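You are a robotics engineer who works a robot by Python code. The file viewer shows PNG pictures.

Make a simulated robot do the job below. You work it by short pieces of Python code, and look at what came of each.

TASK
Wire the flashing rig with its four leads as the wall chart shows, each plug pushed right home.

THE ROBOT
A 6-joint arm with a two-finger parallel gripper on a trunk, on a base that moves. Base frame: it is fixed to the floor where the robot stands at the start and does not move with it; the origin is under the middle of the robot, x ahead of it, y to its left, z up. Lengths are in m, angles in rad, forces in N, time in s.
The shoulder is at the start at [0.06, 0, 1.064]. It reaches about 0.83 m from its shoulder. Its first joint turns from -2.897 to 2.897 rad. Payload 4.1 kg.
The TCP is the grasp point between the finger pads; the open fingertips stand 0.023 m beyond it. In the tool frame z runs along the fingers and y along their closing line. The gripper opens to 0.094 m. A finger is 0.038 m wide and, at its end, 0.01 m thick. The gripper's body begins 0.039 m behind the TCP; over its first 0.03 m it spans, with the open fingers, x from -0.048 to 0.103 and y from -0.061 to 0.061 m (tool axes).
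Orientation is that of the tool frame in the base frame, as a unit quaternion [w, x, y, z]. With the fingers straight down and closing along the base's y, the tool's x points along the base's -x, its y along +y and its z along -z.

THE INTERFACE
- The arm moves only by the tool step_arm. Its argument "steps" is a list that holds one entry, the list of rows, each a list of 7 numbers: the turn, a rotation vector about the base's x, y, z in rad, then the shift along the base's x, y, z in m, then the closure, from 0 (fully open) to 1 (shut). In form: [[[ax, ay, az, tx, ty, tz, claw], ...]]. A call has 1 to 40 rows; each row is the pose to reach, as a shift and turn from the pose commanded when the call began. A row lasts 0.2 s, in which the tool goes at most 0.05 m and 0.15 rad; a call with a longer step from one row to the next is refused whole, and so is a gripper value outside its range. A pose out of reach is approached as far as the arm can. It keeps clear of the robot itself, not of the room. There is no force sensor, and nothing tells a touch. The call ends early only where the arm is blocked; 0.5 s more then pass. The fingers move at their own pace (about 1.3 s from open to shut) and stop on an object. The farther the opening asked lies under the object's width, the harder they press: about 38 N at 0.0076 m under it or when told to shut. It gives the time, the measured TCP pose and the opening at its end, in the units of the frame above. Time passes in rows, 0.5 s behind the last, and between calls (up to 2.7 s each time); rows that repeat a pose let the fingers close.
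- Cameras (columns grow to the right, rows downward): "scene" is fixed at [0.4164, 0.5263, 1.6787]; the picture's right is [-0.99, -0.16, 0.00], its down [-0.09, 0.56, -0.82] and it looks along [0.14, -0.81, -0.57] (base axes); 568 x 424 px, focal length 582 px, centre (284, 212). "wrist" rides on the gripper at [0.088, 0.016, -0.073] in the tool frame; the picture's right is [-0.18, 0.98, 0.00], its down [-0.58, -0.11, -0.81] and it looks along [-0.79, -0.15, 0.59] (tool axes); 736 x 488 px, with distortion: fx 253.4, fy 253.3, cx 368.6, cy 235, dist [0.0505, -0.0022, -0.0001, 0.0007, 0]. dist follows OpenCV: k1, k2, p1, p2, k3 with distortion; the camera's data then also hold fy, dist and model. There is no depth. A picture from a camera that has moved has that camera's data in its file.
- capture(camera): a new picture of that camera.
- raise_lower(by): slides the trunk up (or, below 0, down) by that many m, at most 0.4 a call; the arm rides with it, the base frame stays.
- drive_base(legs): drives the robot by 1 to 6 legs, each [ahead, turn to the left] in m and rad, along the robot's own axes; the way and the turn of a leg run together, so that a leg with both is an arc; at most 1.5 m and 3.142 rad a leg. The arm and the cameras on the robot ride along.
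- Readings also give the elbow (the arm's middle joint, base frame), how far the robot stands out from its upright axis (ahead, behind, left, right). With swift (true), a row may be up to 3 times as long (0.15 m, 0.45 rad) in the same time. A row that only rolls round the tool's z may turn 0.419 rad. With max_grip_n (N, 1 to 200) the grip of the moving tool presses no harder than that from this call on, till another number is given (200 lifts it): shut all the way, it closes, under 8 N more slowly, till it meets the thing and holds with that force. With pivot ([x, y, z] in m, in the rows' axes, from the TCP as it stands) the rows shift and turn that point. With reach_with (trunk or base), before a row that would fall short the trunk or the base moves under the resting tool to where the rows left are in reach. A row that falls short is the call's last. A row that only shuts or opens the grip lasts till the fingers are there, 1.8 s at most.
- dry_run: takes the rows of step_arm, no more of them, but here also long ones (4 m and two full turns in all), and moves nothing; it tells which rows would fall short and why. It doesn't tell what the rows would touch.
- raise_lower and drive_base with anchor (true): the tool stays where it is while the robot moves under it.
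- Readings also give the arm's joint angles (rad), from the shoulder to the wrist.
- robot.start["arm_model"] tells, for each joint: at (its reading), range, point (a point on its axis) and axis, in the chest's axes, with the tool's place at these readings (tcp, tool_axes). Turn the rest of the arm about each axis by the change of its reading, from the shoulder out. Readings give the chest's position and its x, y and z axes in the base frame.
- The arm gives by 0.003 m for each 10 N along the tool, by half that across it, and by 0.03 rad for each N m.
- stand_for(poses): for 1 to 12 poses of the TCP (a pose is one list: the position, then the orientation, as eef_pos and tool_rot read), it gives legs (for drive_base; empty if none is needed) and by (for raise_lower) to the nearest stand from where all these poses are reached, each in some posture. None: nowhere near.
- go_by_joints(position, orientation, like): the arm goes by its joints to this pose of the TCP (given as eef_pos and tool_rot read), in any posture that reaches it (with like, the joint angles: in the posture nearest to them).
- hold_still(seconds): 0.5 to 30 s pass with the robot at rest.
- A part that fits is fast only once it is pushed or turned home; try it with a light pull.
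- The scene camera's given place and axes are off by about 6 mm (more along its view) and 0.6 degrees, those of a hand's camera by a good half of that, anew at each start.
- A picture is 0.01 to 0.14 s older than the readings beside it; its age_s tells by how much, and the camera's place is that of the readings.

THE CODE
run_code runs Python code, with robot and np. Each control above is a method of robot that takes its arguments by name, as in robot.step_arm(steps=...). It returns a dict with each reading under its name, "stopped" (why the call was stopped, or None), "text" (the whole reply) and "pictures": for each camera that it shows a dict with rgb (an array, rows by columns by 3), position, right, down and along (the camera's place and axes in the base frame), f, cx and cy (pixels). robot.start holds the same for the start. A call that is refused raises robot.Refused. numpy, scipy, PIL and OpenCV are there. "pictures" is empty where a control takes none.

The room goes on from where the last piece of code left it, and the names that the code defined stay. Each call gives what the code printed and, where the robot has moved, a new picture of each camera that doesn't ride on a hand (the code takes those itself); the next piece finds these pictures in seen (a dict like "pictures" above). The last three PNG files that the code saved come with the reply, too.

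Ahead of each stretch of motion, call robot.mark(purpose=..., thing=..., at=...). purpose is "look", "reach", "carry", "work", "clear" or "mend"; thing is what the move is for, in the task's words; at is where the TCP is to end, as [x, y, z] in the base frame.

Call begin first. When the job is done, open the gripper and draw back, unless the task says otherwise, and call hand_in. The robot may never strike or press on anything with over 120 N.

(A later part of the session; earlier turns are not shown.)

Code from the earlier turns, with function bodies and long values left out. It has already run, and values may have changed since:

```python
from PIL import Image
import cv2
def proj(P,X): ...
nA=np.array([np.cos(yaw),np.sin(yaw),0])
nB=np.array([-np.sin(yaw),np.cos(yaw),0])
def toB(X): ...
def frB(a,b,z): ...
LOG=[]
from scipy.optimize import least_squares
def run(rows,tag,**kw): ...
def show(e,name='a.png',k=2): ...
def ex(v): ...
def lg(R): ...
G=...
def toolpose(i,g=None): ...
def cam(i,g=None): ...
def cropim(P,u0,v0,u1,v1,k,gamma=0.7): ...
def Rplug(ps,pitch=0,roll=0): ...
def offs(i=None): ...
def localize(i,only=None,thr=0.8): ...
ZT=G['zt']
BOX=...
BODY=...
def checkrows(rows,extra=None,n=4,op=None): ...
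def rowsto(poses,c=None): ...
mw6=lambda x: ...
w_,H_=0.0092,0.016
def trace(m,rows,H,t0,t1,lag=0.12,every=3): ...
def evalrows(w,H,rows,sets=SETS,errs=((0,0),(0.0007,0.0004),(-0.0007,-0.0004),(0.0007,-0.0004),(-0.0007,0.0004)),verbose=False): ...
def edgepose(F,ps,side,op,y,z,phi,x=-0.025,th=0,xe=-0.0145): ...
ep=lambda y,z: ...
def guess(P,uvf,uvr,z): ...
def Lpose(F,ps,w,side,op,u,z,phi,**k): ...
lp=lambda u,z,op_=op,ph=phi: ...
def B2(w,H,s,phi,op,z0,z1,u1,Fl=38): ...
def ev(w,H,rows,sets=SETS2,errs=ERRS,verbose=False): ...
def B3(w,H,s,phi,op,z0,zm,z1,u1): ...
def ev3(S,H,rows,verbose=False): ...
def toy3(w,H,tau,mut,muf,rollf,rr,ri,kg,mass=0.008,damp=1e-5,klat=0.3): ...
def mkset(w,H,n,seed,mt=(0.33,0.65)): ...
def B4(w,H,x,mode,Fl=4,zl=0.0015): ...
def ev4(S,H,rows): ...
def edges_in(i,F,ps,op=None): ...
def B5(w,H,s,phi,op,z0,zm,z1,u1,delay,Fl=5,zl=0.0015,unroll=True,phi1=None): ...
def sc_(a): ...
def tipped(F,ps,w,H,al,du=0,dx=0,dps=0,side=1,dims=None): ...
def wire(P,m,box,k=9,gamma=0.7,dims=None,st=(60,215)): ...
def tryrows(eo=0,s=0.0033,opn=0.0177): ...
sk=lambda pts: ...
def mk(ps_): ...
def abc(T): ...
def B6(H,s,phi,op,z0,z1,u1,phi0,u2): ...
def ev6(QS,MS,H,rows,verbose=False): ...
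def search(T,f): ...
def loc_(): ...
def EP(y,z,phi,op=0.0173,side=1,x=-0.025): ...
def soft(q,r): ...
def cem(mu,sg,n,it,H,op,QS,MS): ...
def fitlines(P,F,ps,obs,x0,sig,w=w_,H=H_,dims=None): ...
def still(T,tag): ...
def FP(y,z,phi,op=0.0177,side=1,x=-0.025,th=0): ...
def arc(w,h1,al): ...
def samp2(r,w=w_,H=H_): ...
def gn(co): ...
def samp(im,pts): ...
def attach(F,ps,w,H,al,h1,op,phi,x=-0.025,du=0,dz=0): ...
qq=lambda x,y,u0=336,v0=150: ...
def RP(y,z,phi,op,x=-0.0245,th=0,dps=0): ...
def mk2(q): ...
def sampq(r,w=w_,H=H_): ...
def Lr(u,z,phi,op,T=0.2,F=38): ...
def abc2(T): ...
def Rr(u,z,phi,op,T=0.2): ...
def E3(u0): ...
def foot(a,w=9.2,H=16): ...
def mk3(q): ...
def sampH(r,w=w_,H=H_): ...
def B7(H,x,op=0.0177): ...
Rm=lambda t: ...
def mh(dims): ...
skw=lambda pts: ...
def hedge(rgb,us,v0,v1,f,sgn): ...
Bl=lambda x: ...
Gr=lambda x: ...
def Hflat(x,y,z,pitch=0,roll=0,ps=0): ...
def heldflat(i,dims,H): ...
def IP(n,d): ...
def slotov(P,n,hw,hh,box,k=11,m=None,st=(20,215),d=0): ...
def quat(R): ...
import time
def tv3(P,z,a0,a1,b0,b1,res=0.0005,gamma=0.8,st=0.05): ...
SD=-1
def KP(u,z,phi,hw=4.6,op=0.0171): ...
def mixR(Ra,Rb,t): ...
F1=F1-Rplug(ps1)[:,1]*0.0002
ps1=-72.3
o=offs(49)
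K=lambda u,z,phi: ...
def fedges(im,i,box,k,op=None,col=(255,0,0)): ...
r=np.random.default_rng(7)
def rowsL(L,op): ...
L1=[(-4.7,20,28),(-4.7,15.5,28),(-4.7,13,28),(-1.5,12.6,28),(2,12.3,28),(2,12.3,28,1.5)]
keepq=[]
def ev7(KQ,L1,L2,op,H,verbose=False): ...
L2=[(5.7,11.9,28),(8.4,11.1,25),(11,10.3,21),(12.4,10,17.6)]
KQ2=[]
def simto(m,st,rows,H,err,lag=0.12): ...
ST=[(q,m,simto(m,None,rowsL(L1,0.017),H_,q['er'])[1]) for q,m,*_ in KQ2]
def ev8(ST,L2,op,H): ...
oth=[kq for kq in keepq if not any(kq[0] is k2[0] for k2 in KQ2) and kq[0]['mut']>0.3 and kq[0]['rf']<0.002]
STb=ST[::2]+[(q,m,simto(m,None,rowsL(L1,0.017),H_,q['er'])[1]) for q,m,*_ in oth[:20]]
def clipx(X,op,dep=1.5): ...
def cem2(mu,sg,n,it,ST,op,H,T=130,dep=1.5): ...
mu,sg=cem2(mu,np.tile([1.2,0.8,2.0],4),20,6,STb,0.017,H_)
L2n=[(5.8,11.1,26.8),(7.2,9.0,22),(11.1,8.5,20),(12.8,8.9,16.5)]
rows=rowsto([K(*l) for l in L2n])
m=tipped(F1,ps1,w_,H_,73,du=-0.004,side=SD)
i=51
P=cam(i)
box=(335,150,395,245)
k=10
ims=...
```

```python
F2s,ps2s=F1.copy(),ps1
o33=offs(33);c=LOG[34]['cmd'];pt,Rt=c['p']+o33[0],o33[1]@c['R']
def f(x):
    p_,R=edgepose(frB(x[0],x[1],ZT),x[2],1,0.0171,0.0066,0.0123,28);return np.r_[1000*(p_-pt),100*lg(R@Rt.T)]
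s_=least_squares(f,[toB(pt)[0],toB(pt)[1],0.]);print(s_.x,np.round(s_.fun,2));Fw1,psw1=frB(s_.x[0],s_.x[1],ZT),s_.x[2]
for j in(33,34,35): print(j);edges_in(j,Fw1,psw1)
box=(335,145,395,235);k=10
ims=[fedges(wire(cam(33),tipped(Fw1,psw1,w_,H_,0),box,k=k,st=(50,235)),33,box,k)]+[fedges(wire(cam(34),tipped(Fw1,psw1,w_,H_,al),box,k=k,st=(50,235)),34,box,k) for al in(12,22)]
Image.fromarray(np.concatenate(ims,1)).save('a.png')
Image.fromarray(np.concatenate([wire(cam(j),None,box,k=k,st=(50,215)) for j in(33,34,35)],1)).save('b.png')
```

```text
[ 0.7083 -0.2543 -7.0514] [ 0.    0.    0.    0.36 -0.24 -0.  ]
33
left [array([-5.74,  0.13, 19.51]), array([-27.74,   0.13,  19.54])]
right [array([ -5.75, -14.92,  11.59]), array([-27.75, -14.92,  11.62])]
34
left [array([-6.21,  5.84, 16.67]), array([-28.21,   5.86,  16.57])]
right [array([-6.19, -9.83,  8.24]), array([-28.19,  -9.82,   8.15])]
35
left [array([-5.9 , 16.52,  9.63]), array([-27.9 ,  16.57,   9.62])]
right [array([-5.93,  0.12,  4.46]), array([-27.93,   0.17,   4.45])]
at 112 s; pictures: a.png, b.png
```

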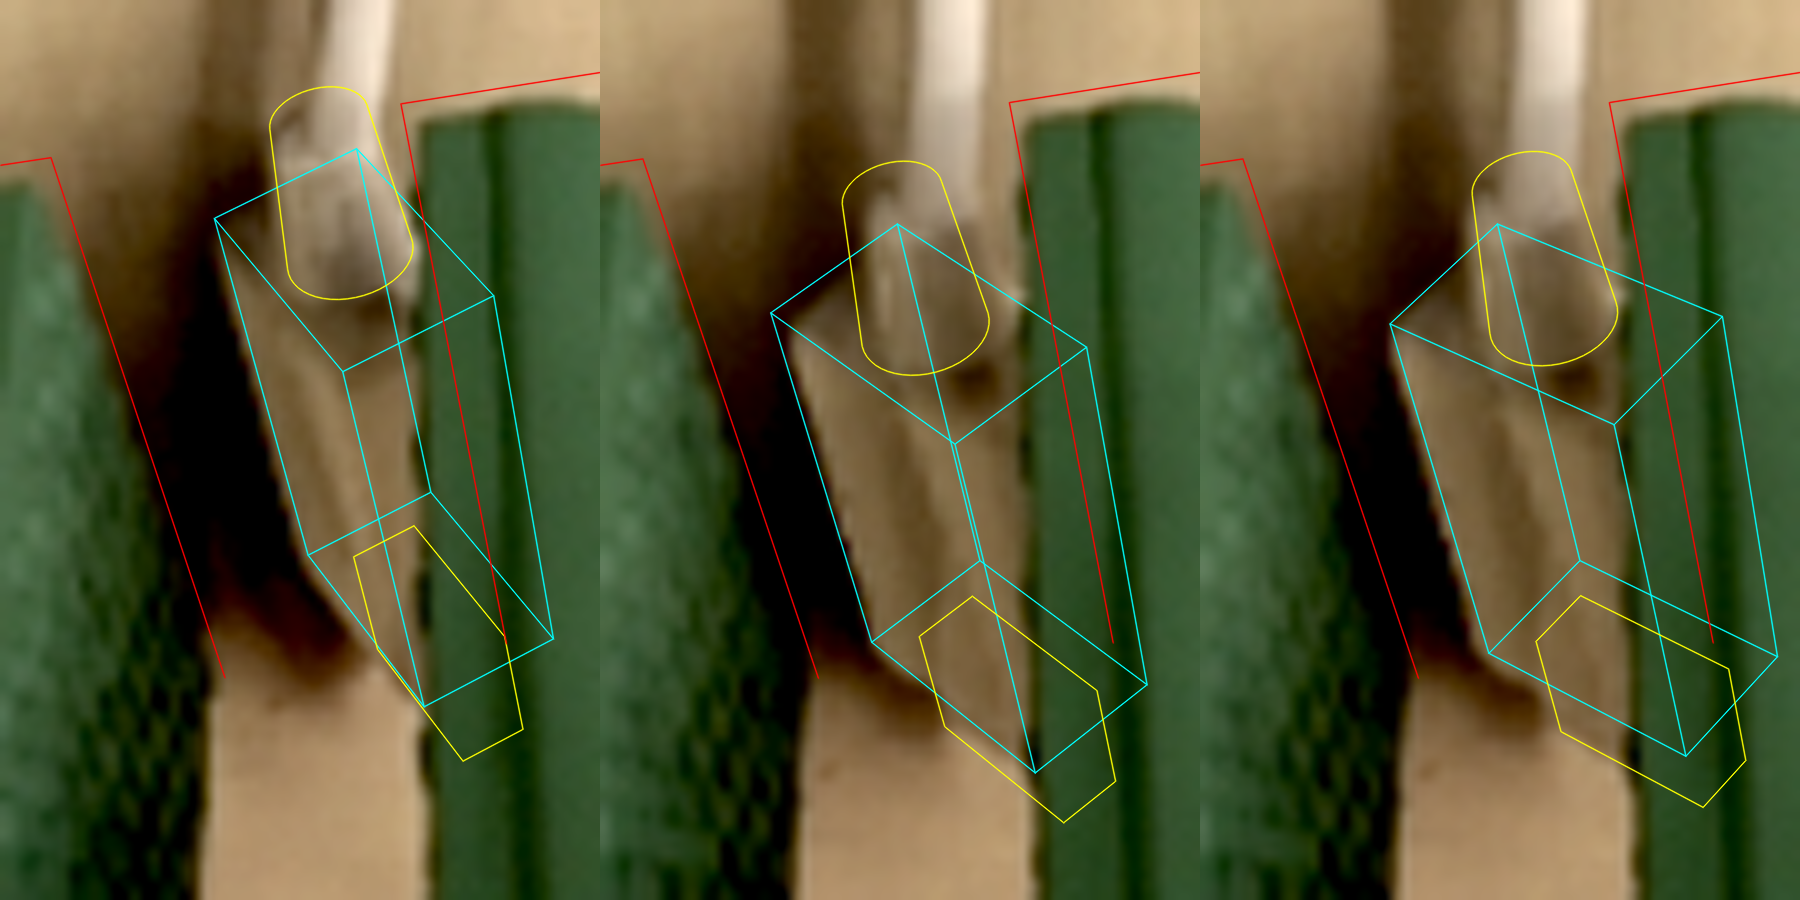

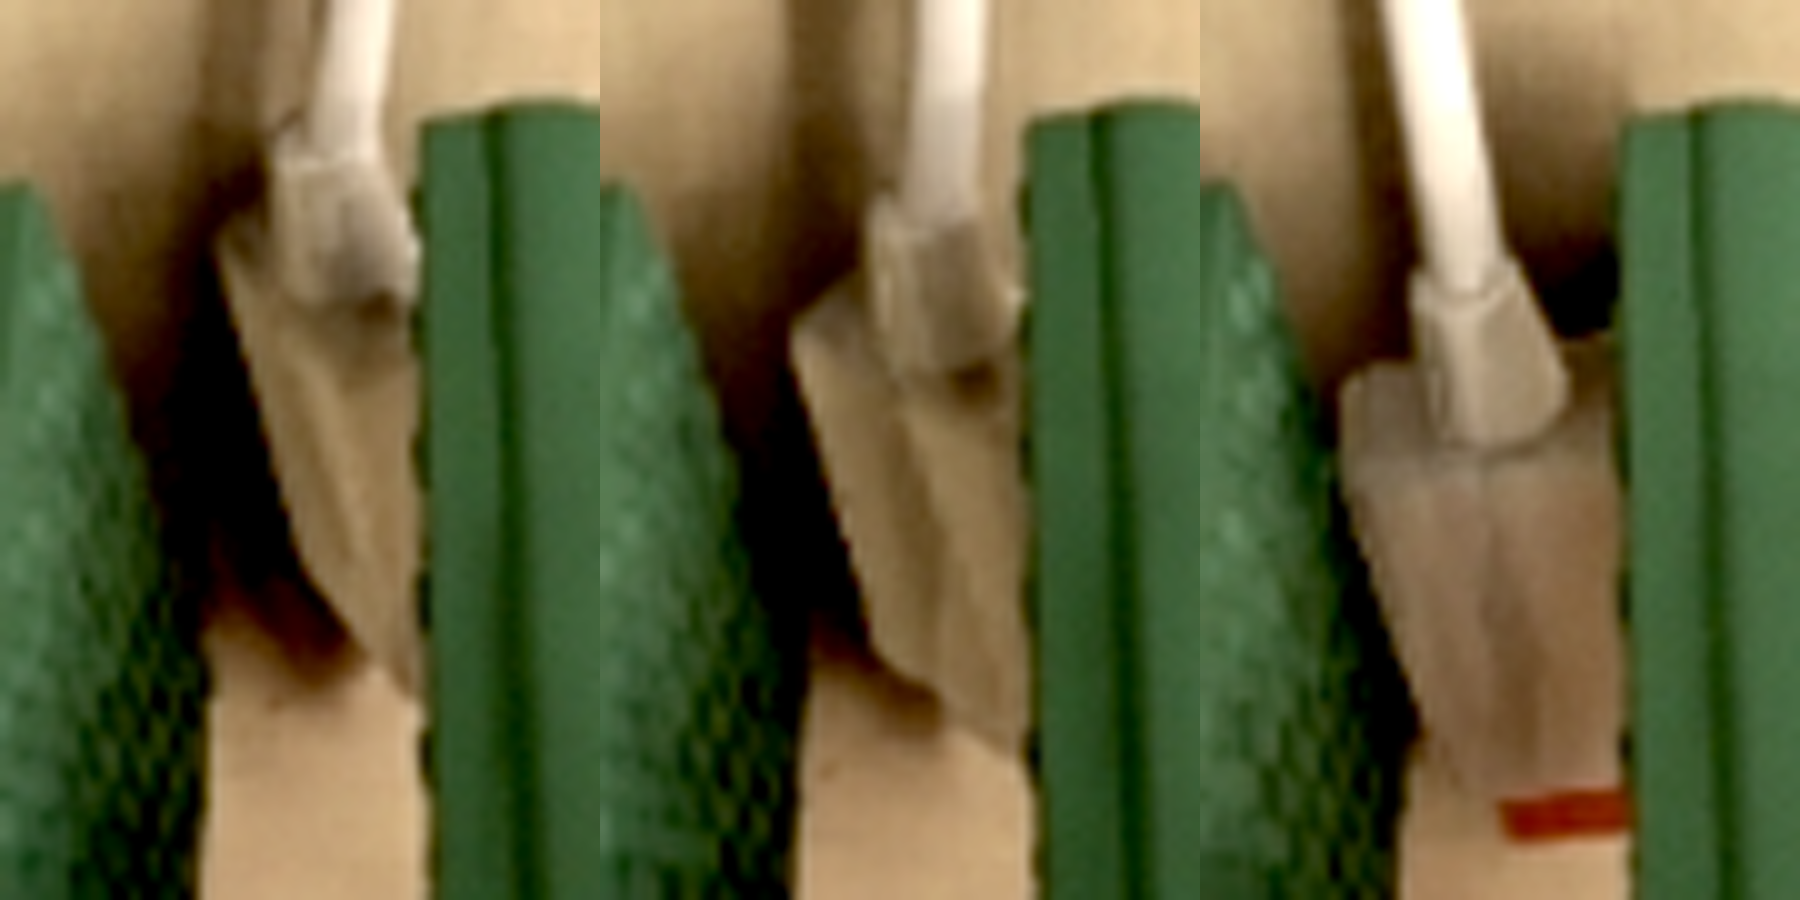

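```python
for k_,Q in BODY.items(): print(k_,np.round(Q.min(0),4),np.round(Q.max(0),4),len(Q))
p_,R=K(-4.7,13,28);p_=p_+o[0];R=o[1]@R
Q=BODY['rail'];X=Q@R.T+p_;a=X@nA-G['dy']*(X@nB+0.36);b=X@nB;z=X[:,2];b0,b1,zt=BOX['dock']
d=np.linalg.norm(np.maximum(np.c_[G['A']-a,np.maximum(b0-b,b-b1),z-zt],0),axis=1);j=d.argmin();print(Q[j],toB(X[j]),d[j])
def bodyov(i,box,k):
    S=dict(cam('S'),rgb=LOG[i]['S']['rgb']);im=np.ascontiguousarray(cropim(LOG[i]['S'],*box,k,0.7));R,p_=toolpose(i)
    for Q in BODY.values():
        lo,hi=Q.min(0),Q.max(0);C=np.array([[x,y,z] for x in(lo[0],hi[0]) for y in(lo[1],hi[1]) for z in(lo[2],hi[2])]);U=np.round(((proj(S,C@R.T+p_)-box[:2]+.5)*k-.5)*16).astype(np.int32)
        for a_ in range(8):
            for b_ in range(a_+1,8):
                if bin(a_^b_).count('1')==1: cv2.line(im,tuple(map(int,U[a_])),tuple(map(int,U[b_])),(0,255,255),1,cv2.LINE_AA,4)
    return im
box=(215,195,315,290)
Image.fromarray(np.concatenate([cropim(LOG[50]['S'],*box,9,0.7),bodyov(50,box,9)],1)).save('a.png')
Image.fromarray(np.concatenate([cropim(LOG[49]['S'],*box,9,0.7),cropim(LOG[51]['S'],*box,9,0.7)],1)).save('b.png')
Image.fromarray(LOG[50]['P']['rgb']).resize((1472,976),Image.LANCZOS).save('c.png')
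```

```text
rail [-0.025 -0.058 -0.095] [ 0.025  0.058 -0.039] 3456
block [-0.048 -0.018 -0.08 ] [-0.025  0.018 -0.046] 674
cam [ 0.075  0.    -0.095] [ 0.112  0.034 -0.06 ] 914
[-0.025   0.058  -0.0921] [ 0.7532 -0.3618  0.8842] 0.00539684322519143
at 112 s; pictures: a.png, b.png, c.png
```

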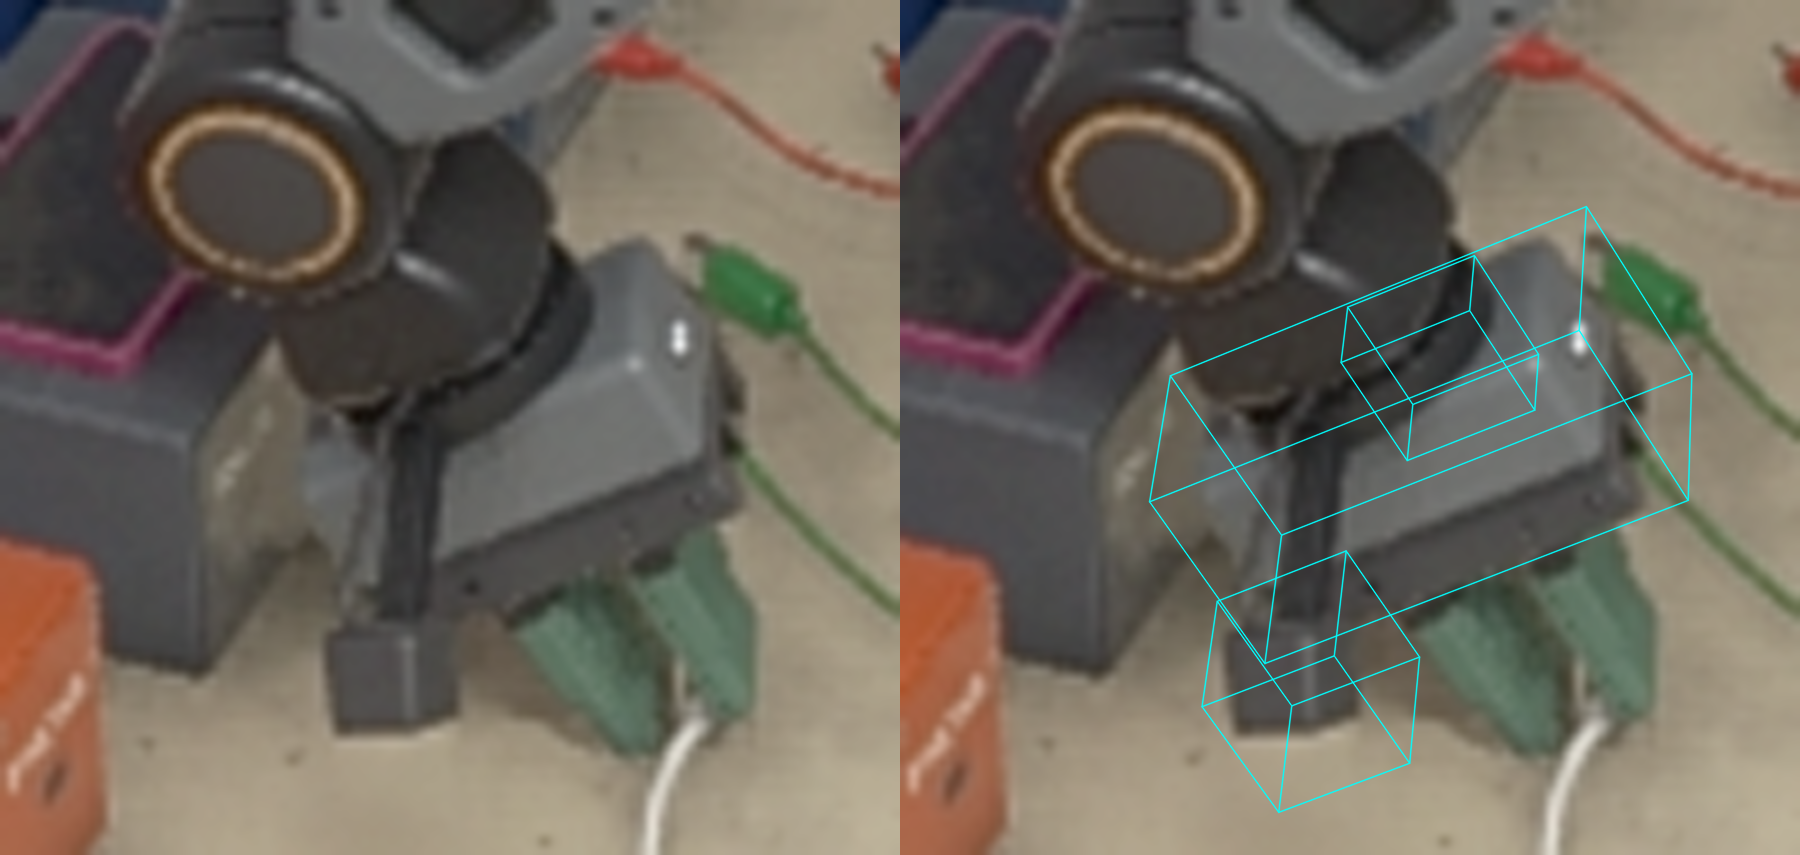

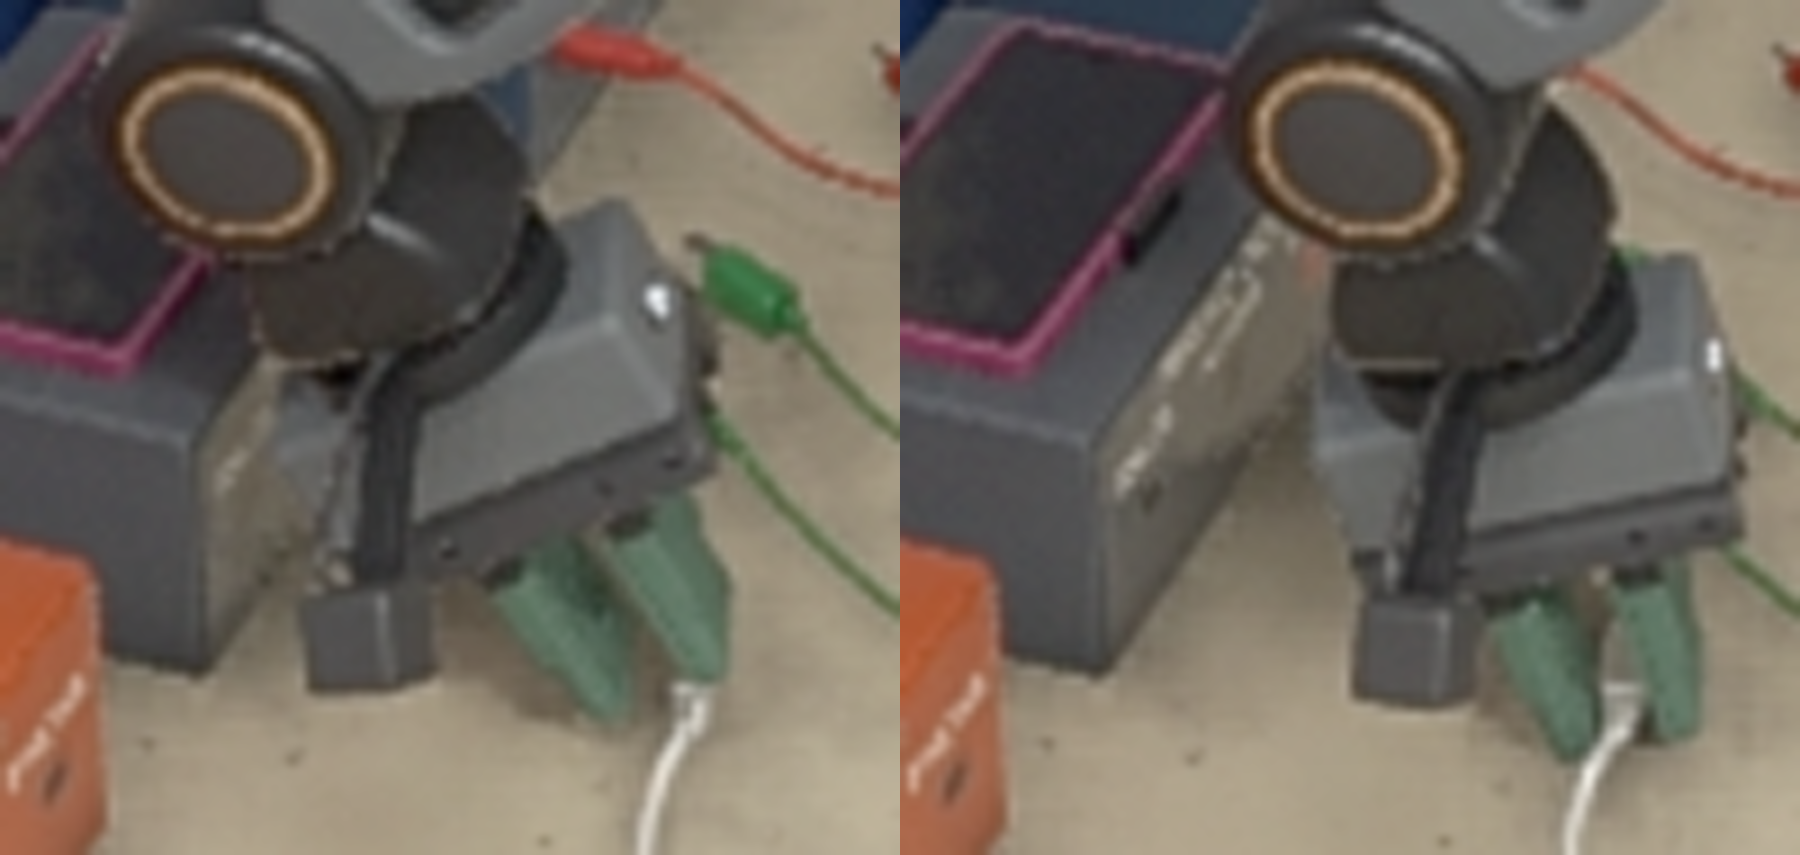

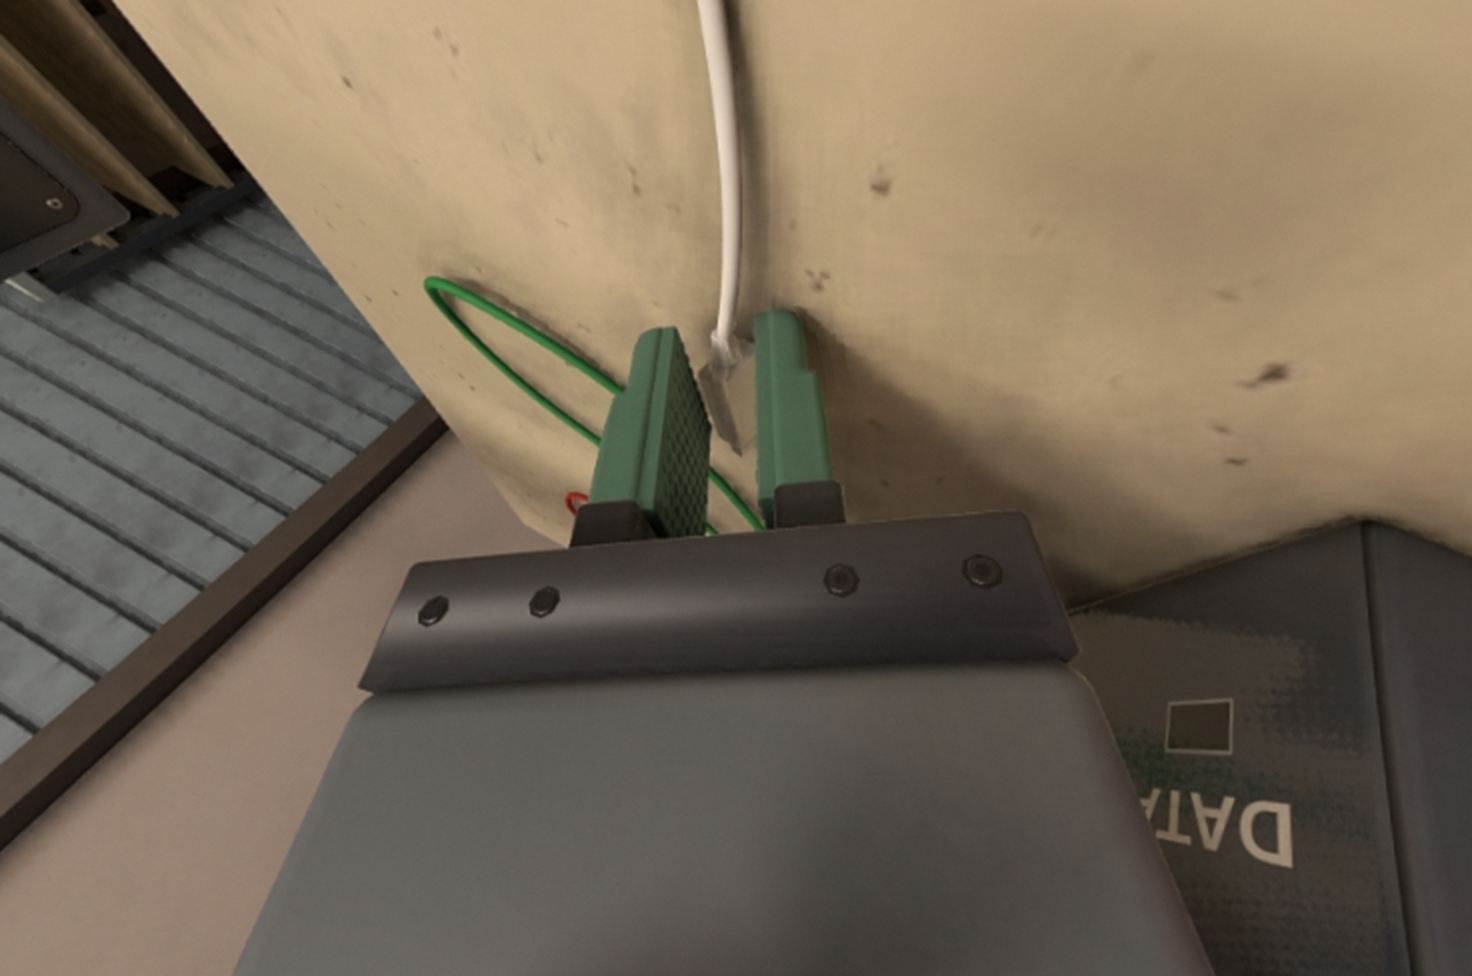

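```python
F1=F2s-Rplug(ps2s)[:,1]*0.0075;ps1=ps2s
oa,ob=offs(49),offs(51);print(np.round(1000*toB(oa[0]),2),np.round(1000*toB(ob[0]),2),np.round(1000*toB(offs(50)[0]),2),np.round(1000*lg(oa[1]),1),np.round(1000*lg(ob[1]),1),np.round(1000*lg(offs(50)[1]),1))
o=((oa[0]+ob[0])/2,ex((lg(oa[1])+lg(ob[1]))/2))
K=lambda u,z,phi:KP(u,z,phi,op=0.017)
poses=[K(5.2,14,18),K(3,19.5,23),K(-3,20.5,27),K(-5.2,19,28),K(-5.2,16.5,28),K(-5.2,14.5,28),K(-5.2,13.2,28)]
rows=rowsto(poses);checkrows(rows,op=0.017)
robot.mark(purpose='mend',thing='white lead, free plug: roll it flat',at=[float(x) for x in poses[-1][0]])
e=run(rows,'w2 top');i=len(LOG)-1;localize(i);edges_in(i,F1,ps1)
P=cam(i);box=(325,140,395,240)
m=tipped(F1,ps1,w_,H_,0,side=SD)
Image.fromarray(np.concatenate([wire(P,None,box,k=10,st=(50,235)),fedges(wire(P,m,box,k=10,st=(50,235)),i,box,10)],1)).save('a.png')
```

```text
[-0.48 -1.48 -0.69] [-0.99 -2.01 -0.05] [-1.27 -1.79  2.04] [-2.5 -0.4  1.3] [-0.9 -1.6 -3. ] [-6.4  2.9 -1.7]
clearance mm [(('fingers', 'bench'), 0.9), (('rail', 'dock'), 10.6), (('rail', 'bench'), 37.0), (('rail', 'flash'), 37.0)]
52 w2 top rows 7 t 113.8 stopped None cmd [ 0.6498 -0.367   0.8307] err mm [-1.8 -1.5  3. ] rot mrad [ 2.9 -5.2  0.4] open 0.0172 trunk [-0.492, 0.098]
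loc 52 specks 11 [] corr [-0.4 -0.2  1.6  0.   0.1 -0.2] med px 0.14
left [array([-6.09, 15.51,  7.92]), array([-28.09,  15.47,   7.98])]
right [array([-6.03,  0.3 , 15.94]), array([-28.03,   0.25,  16.  ])]
at 114 s; pictures: scene, a.png
```

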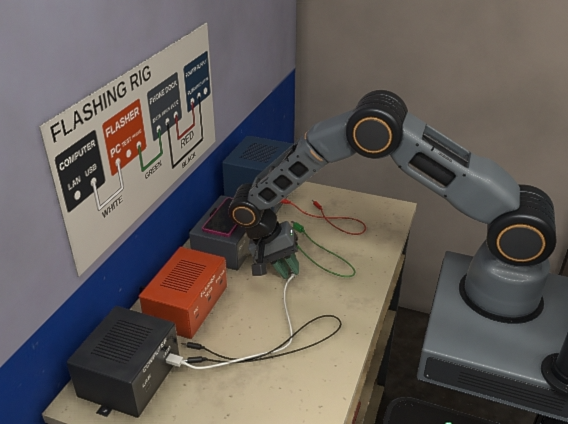

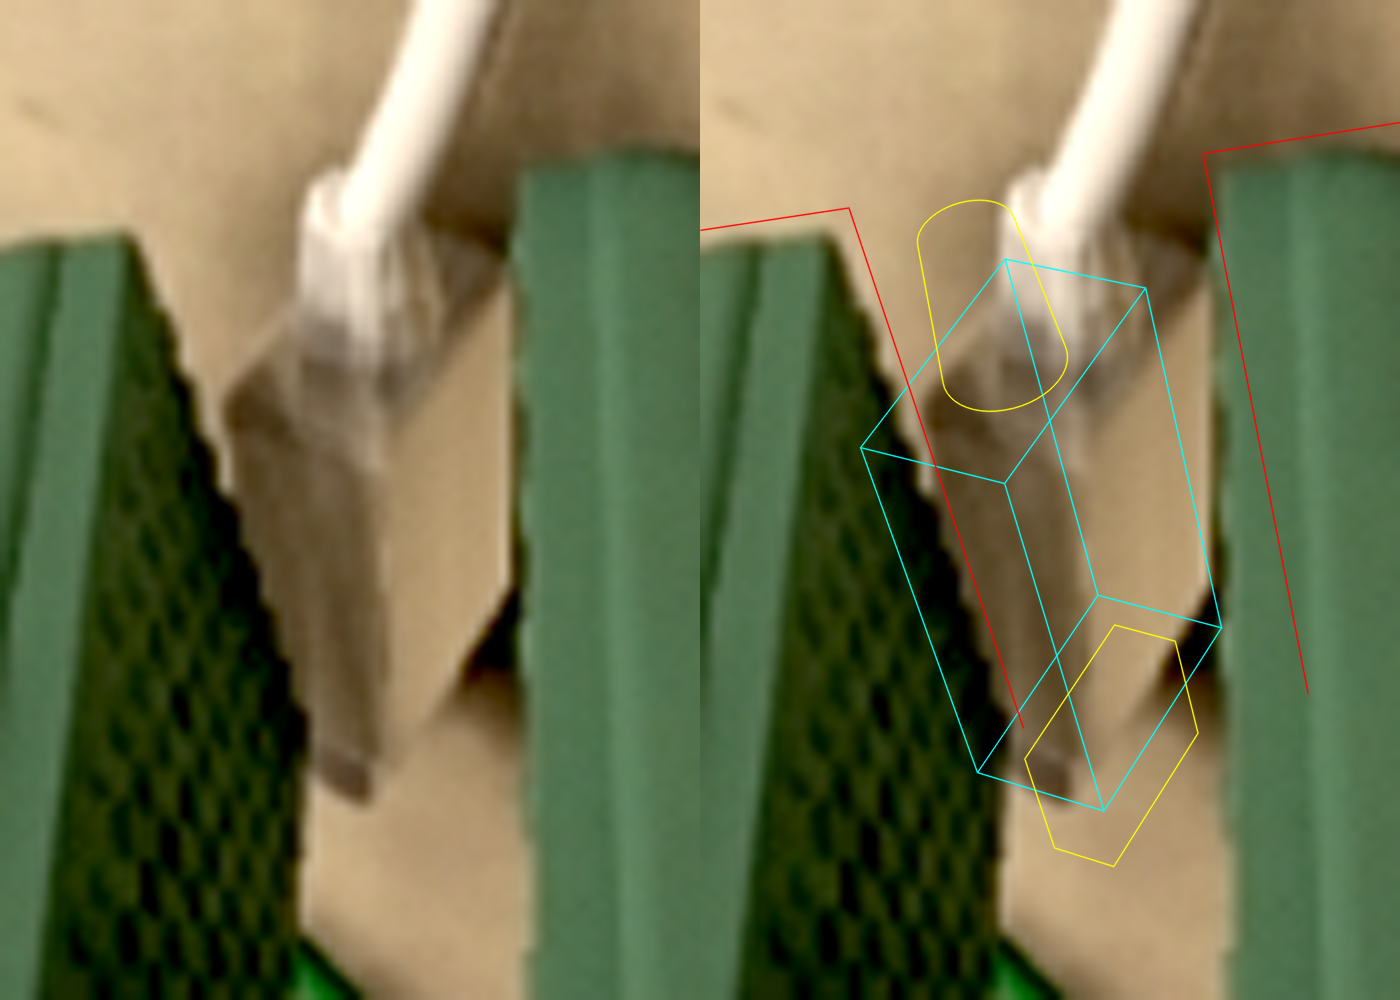

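```python
i=52;P=cam(i);box=(335,145,390,230);k=11
px=lambda x,y:(325+x/10-.5,140+y/10-.5)
obs=[('rA','fA',[px(503,330),px(503,560)]),('fA','fD',[px(505,595),px(430,715)]),('rA','rD',[px(495,280),px(410,400)]),('rD','fD',[px(381,520),px(383,720)]),('rC','fC',[px(222,430),px(232,480)])]
x,m=fitlines(P,F1,ps1,obs,[0,0,-0.003,-11,0,0],np.array([8,0.004,0.004,8,1,0.0003]))
ims=[wire(P,None,box,k=k,st=(50,235)),fedges(wire(P,m,box,k=k,st=(50,235)),i,box,k)]
Image.fromarray(np.concatenate(ims,1)).save('a.png');show(LOG[52],'b.png')
```

```text
[ 1.3 -0.4 -3.6 -9.9  1.   0.1] res [ 0.2  0.  -0.4 -0.5 -0.1  0.7 -1.9  1.5  0.9 -0.3]
at 114 s; pictures: a.png, b.png
```

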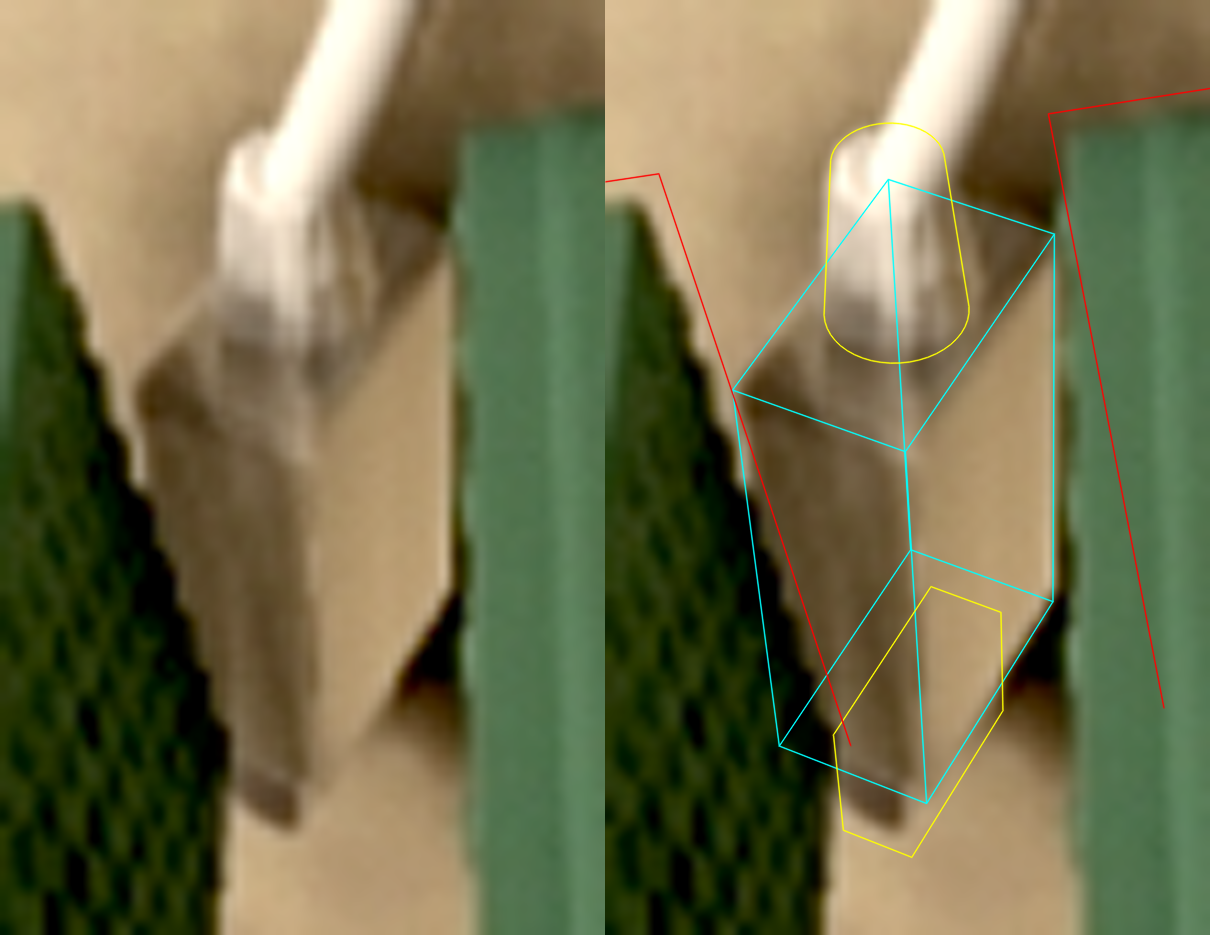

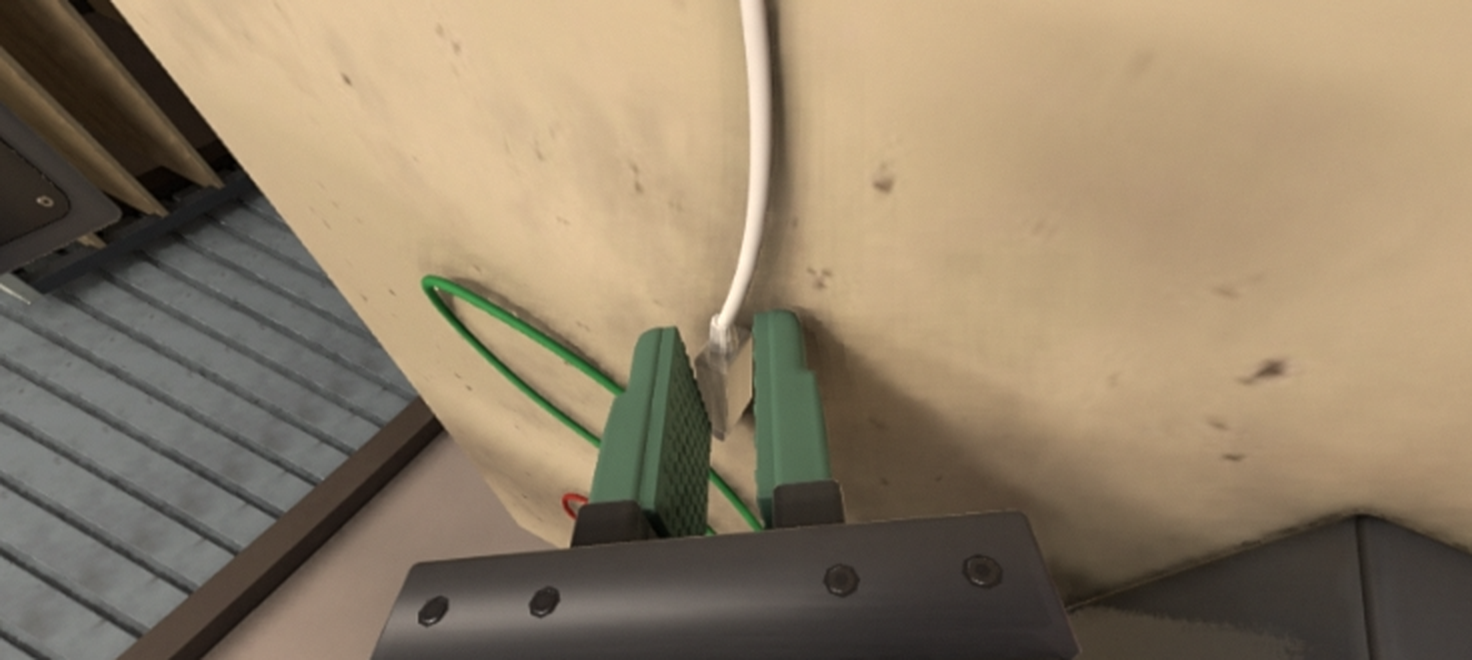

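```python
Rp=Rplug(ps1);Fold,psold=F1.copy(),ps1
up=K(-5.2,18.5,28)
F1=F1+Rp[:,1]*x[1]+Rp[:,0]*x[2];ps1=ps1+x[3]
poses=[up,FP(0.6,19.5,28,op=0.017,side=SD)];pa=(poses[0][0]+poses[1][0])/2,mixR(poses[0][1],poses[1][1],0.5)
rows=rowsto([poses[0],pa,poses[1]]);checkrows(rows,op=0.017)
e=run(rows,'w2 realign');i=len(LOG)-1;localize(i);edges_in(i,F1,ps1)
P=cam(i);box=(330,140,395,235)
m=tipped(F1,ps1,w_,H_,0,side=SD)
Image.fromarray(np.concatenate([wire(P,None,box,k=11,st=(50,235)),fedges(wire(P,m,box,k=11,st=(50,235)),i,box,11)],1)).save('a.png')
```

```text
clearance mm [(('fingers', 'bench'), 6.2), (('rail', 'dock'), 11.9), (('rail', 'flash'), 37.4), (('rail', 'bench'), 42.3)]
53 w2 realign rows 3 t 114.9 stopped None cmd [ 0.652  -0.3661  0.837 ] err mm [-0.9 -2.2 -0.2] rot mrad [-0.6 -4.4 -2.2] open 0.0171 trunk [-0.492, 0.098]
loc 53 specks 10 ['DATA'] corr [-0.1 -0.2  1.3  0.1  0.6  0.4] med px 0.17
left [array([-6.86, 14.5 , 12.48]), array([-28.86,  14.52,  12.48])]
right [array([-6.87, -0.62, 20.47]), array([-28.87,  -0.6 ,  20.47])]
at 115 s; pictures: scene, a.png
```

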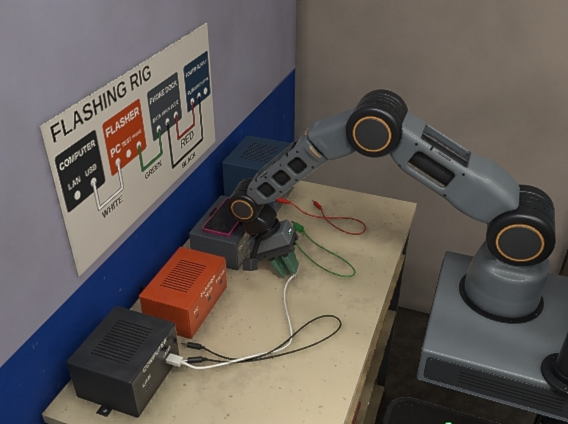

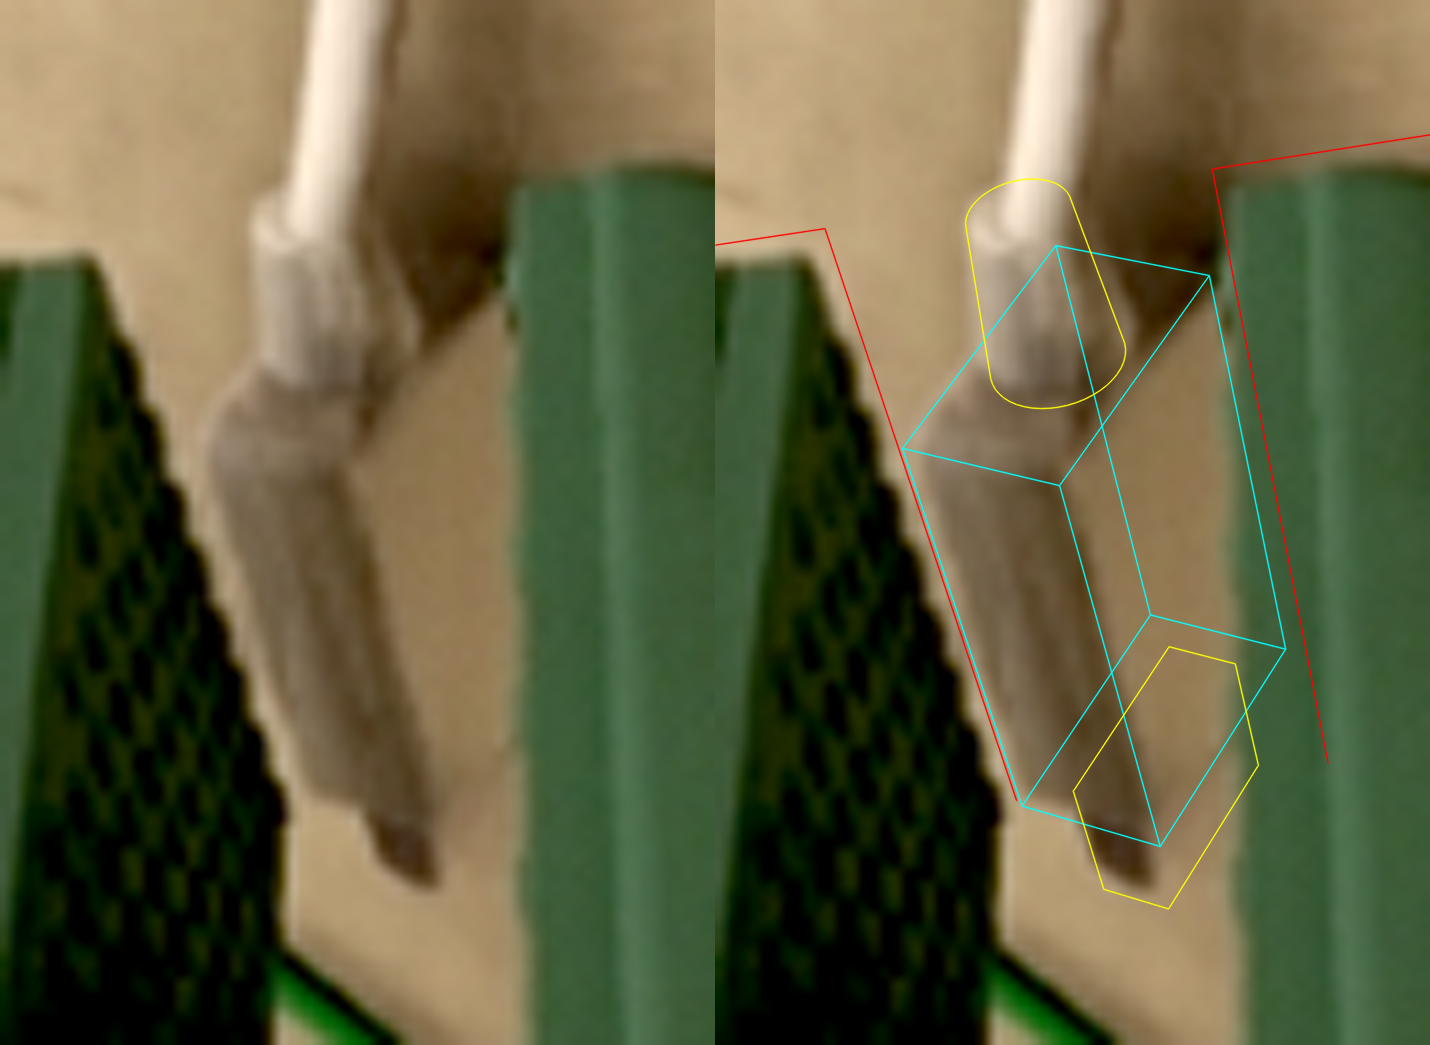

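```python
o=offs(53);K=lambda u,z,phi:KP(u,z,phi,op=0.0171)
poses=[K(-5.2,17,28),K(-5.2,14.5,28),K(-5.2,13.2,28),K(-4.4,13,28),K(-3,12.8,28)]
rows=rowsto(poses)
e=run(rows,'w2 top2');i=len(LOG)-1;localize(i);edges_in(i,F1,ps1)
P=cam(i);box=(330,140,395,235)
m=tipped(F1,ps1,w_,H_,6,side=SD)
Image.fromarray(np.concatenate([wire(P,None,box,k=11,st=(50,235)),fedges(wire(P,m,box,k=11,st=(50,235)),i,box,11)],1)).save('a.png')
```

```text
54 w2 top2 rows 5 t 116.1 stopped None cmd [ 0.6512 -0.3671  0.8293] err mm [ 0.9 -1.4  3.6] rot mrad [-0.4 -6.7 -3. ] open 0.0171 trunk [-0.492, 0.098]
loc 54 specks 10 ['DATA'] corr [-1.   0.5  1.7 -0.9  0.2 -0.1] med px 0.22
left [array([-5.68, 15.16,  7.94]), array([-27.68,  15.18,   7.93])]
right [array([-5.7 ,  0.05, 15.94]), array([-27.7 ,   0.07,  15.92])]
at 116 s; pictures: scene, a.png
```

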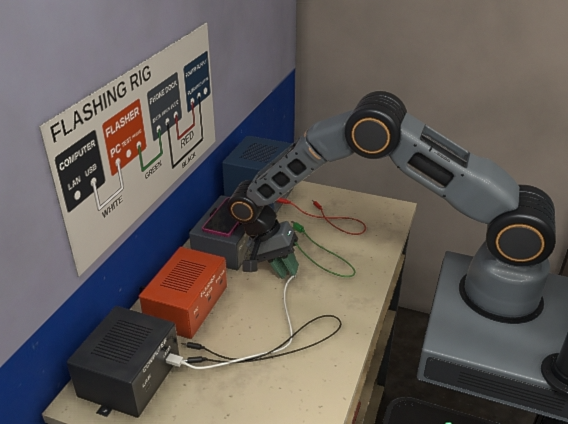

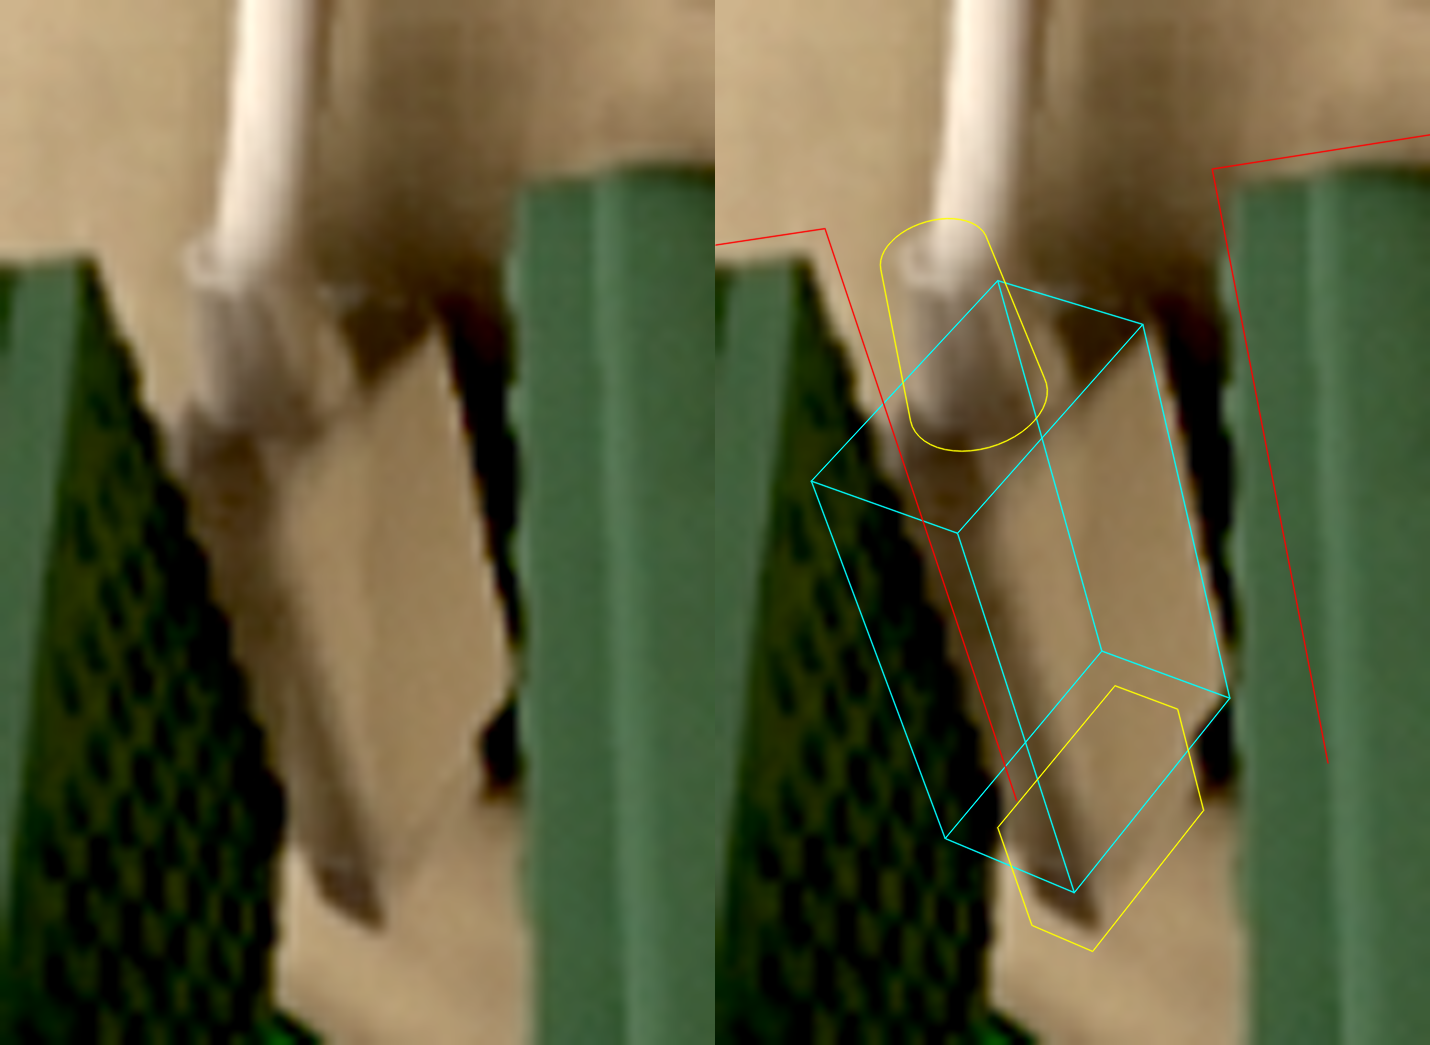

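```python
poses=[K(-1.2,12.7,28),K(0.8,12.5,28),K(2.8,12.3,28)]
e=run(rowsto(poses),'w2 tip2');i=len(LOG)-1;localize(i);edges_in(i,F1,ps1)
P=cam(i);box=(330,140,395,235)
m=tipped(F1,ps1,w_,H_,21,side=SD)
Image.fromarray(np.concatenate([wire(P,None,box,k=11,st=(50,235)),fedges(wire(P,m,box,k=11,st=(50,235)),i,box,11)],1)).save('a.png')
```

```text
55 w2 tip2 rows 3 t 117.2 stopped None cmd [ 0.6455 -0.3679  0.8288] err mm [-0.4 -0.3  4.3] rot mrad [-2.9  0.5 -2.6] open 0.0176 trunk [-0.492, 0.098]
loc 55 specks 10 ['DATA'] corr [-0.6 -1.2  0.4 -1.4  0.1 -0.1] med px 0.15
left [array([-5.72,  7.14,  7.89]), array([-27.72,   7.17,   7.83])]
right [array([-5.76, -8.38, 16.19]), array([-27.76,  -8.34,  16.13])]
at 117 s; pictures: scene, a.png
```

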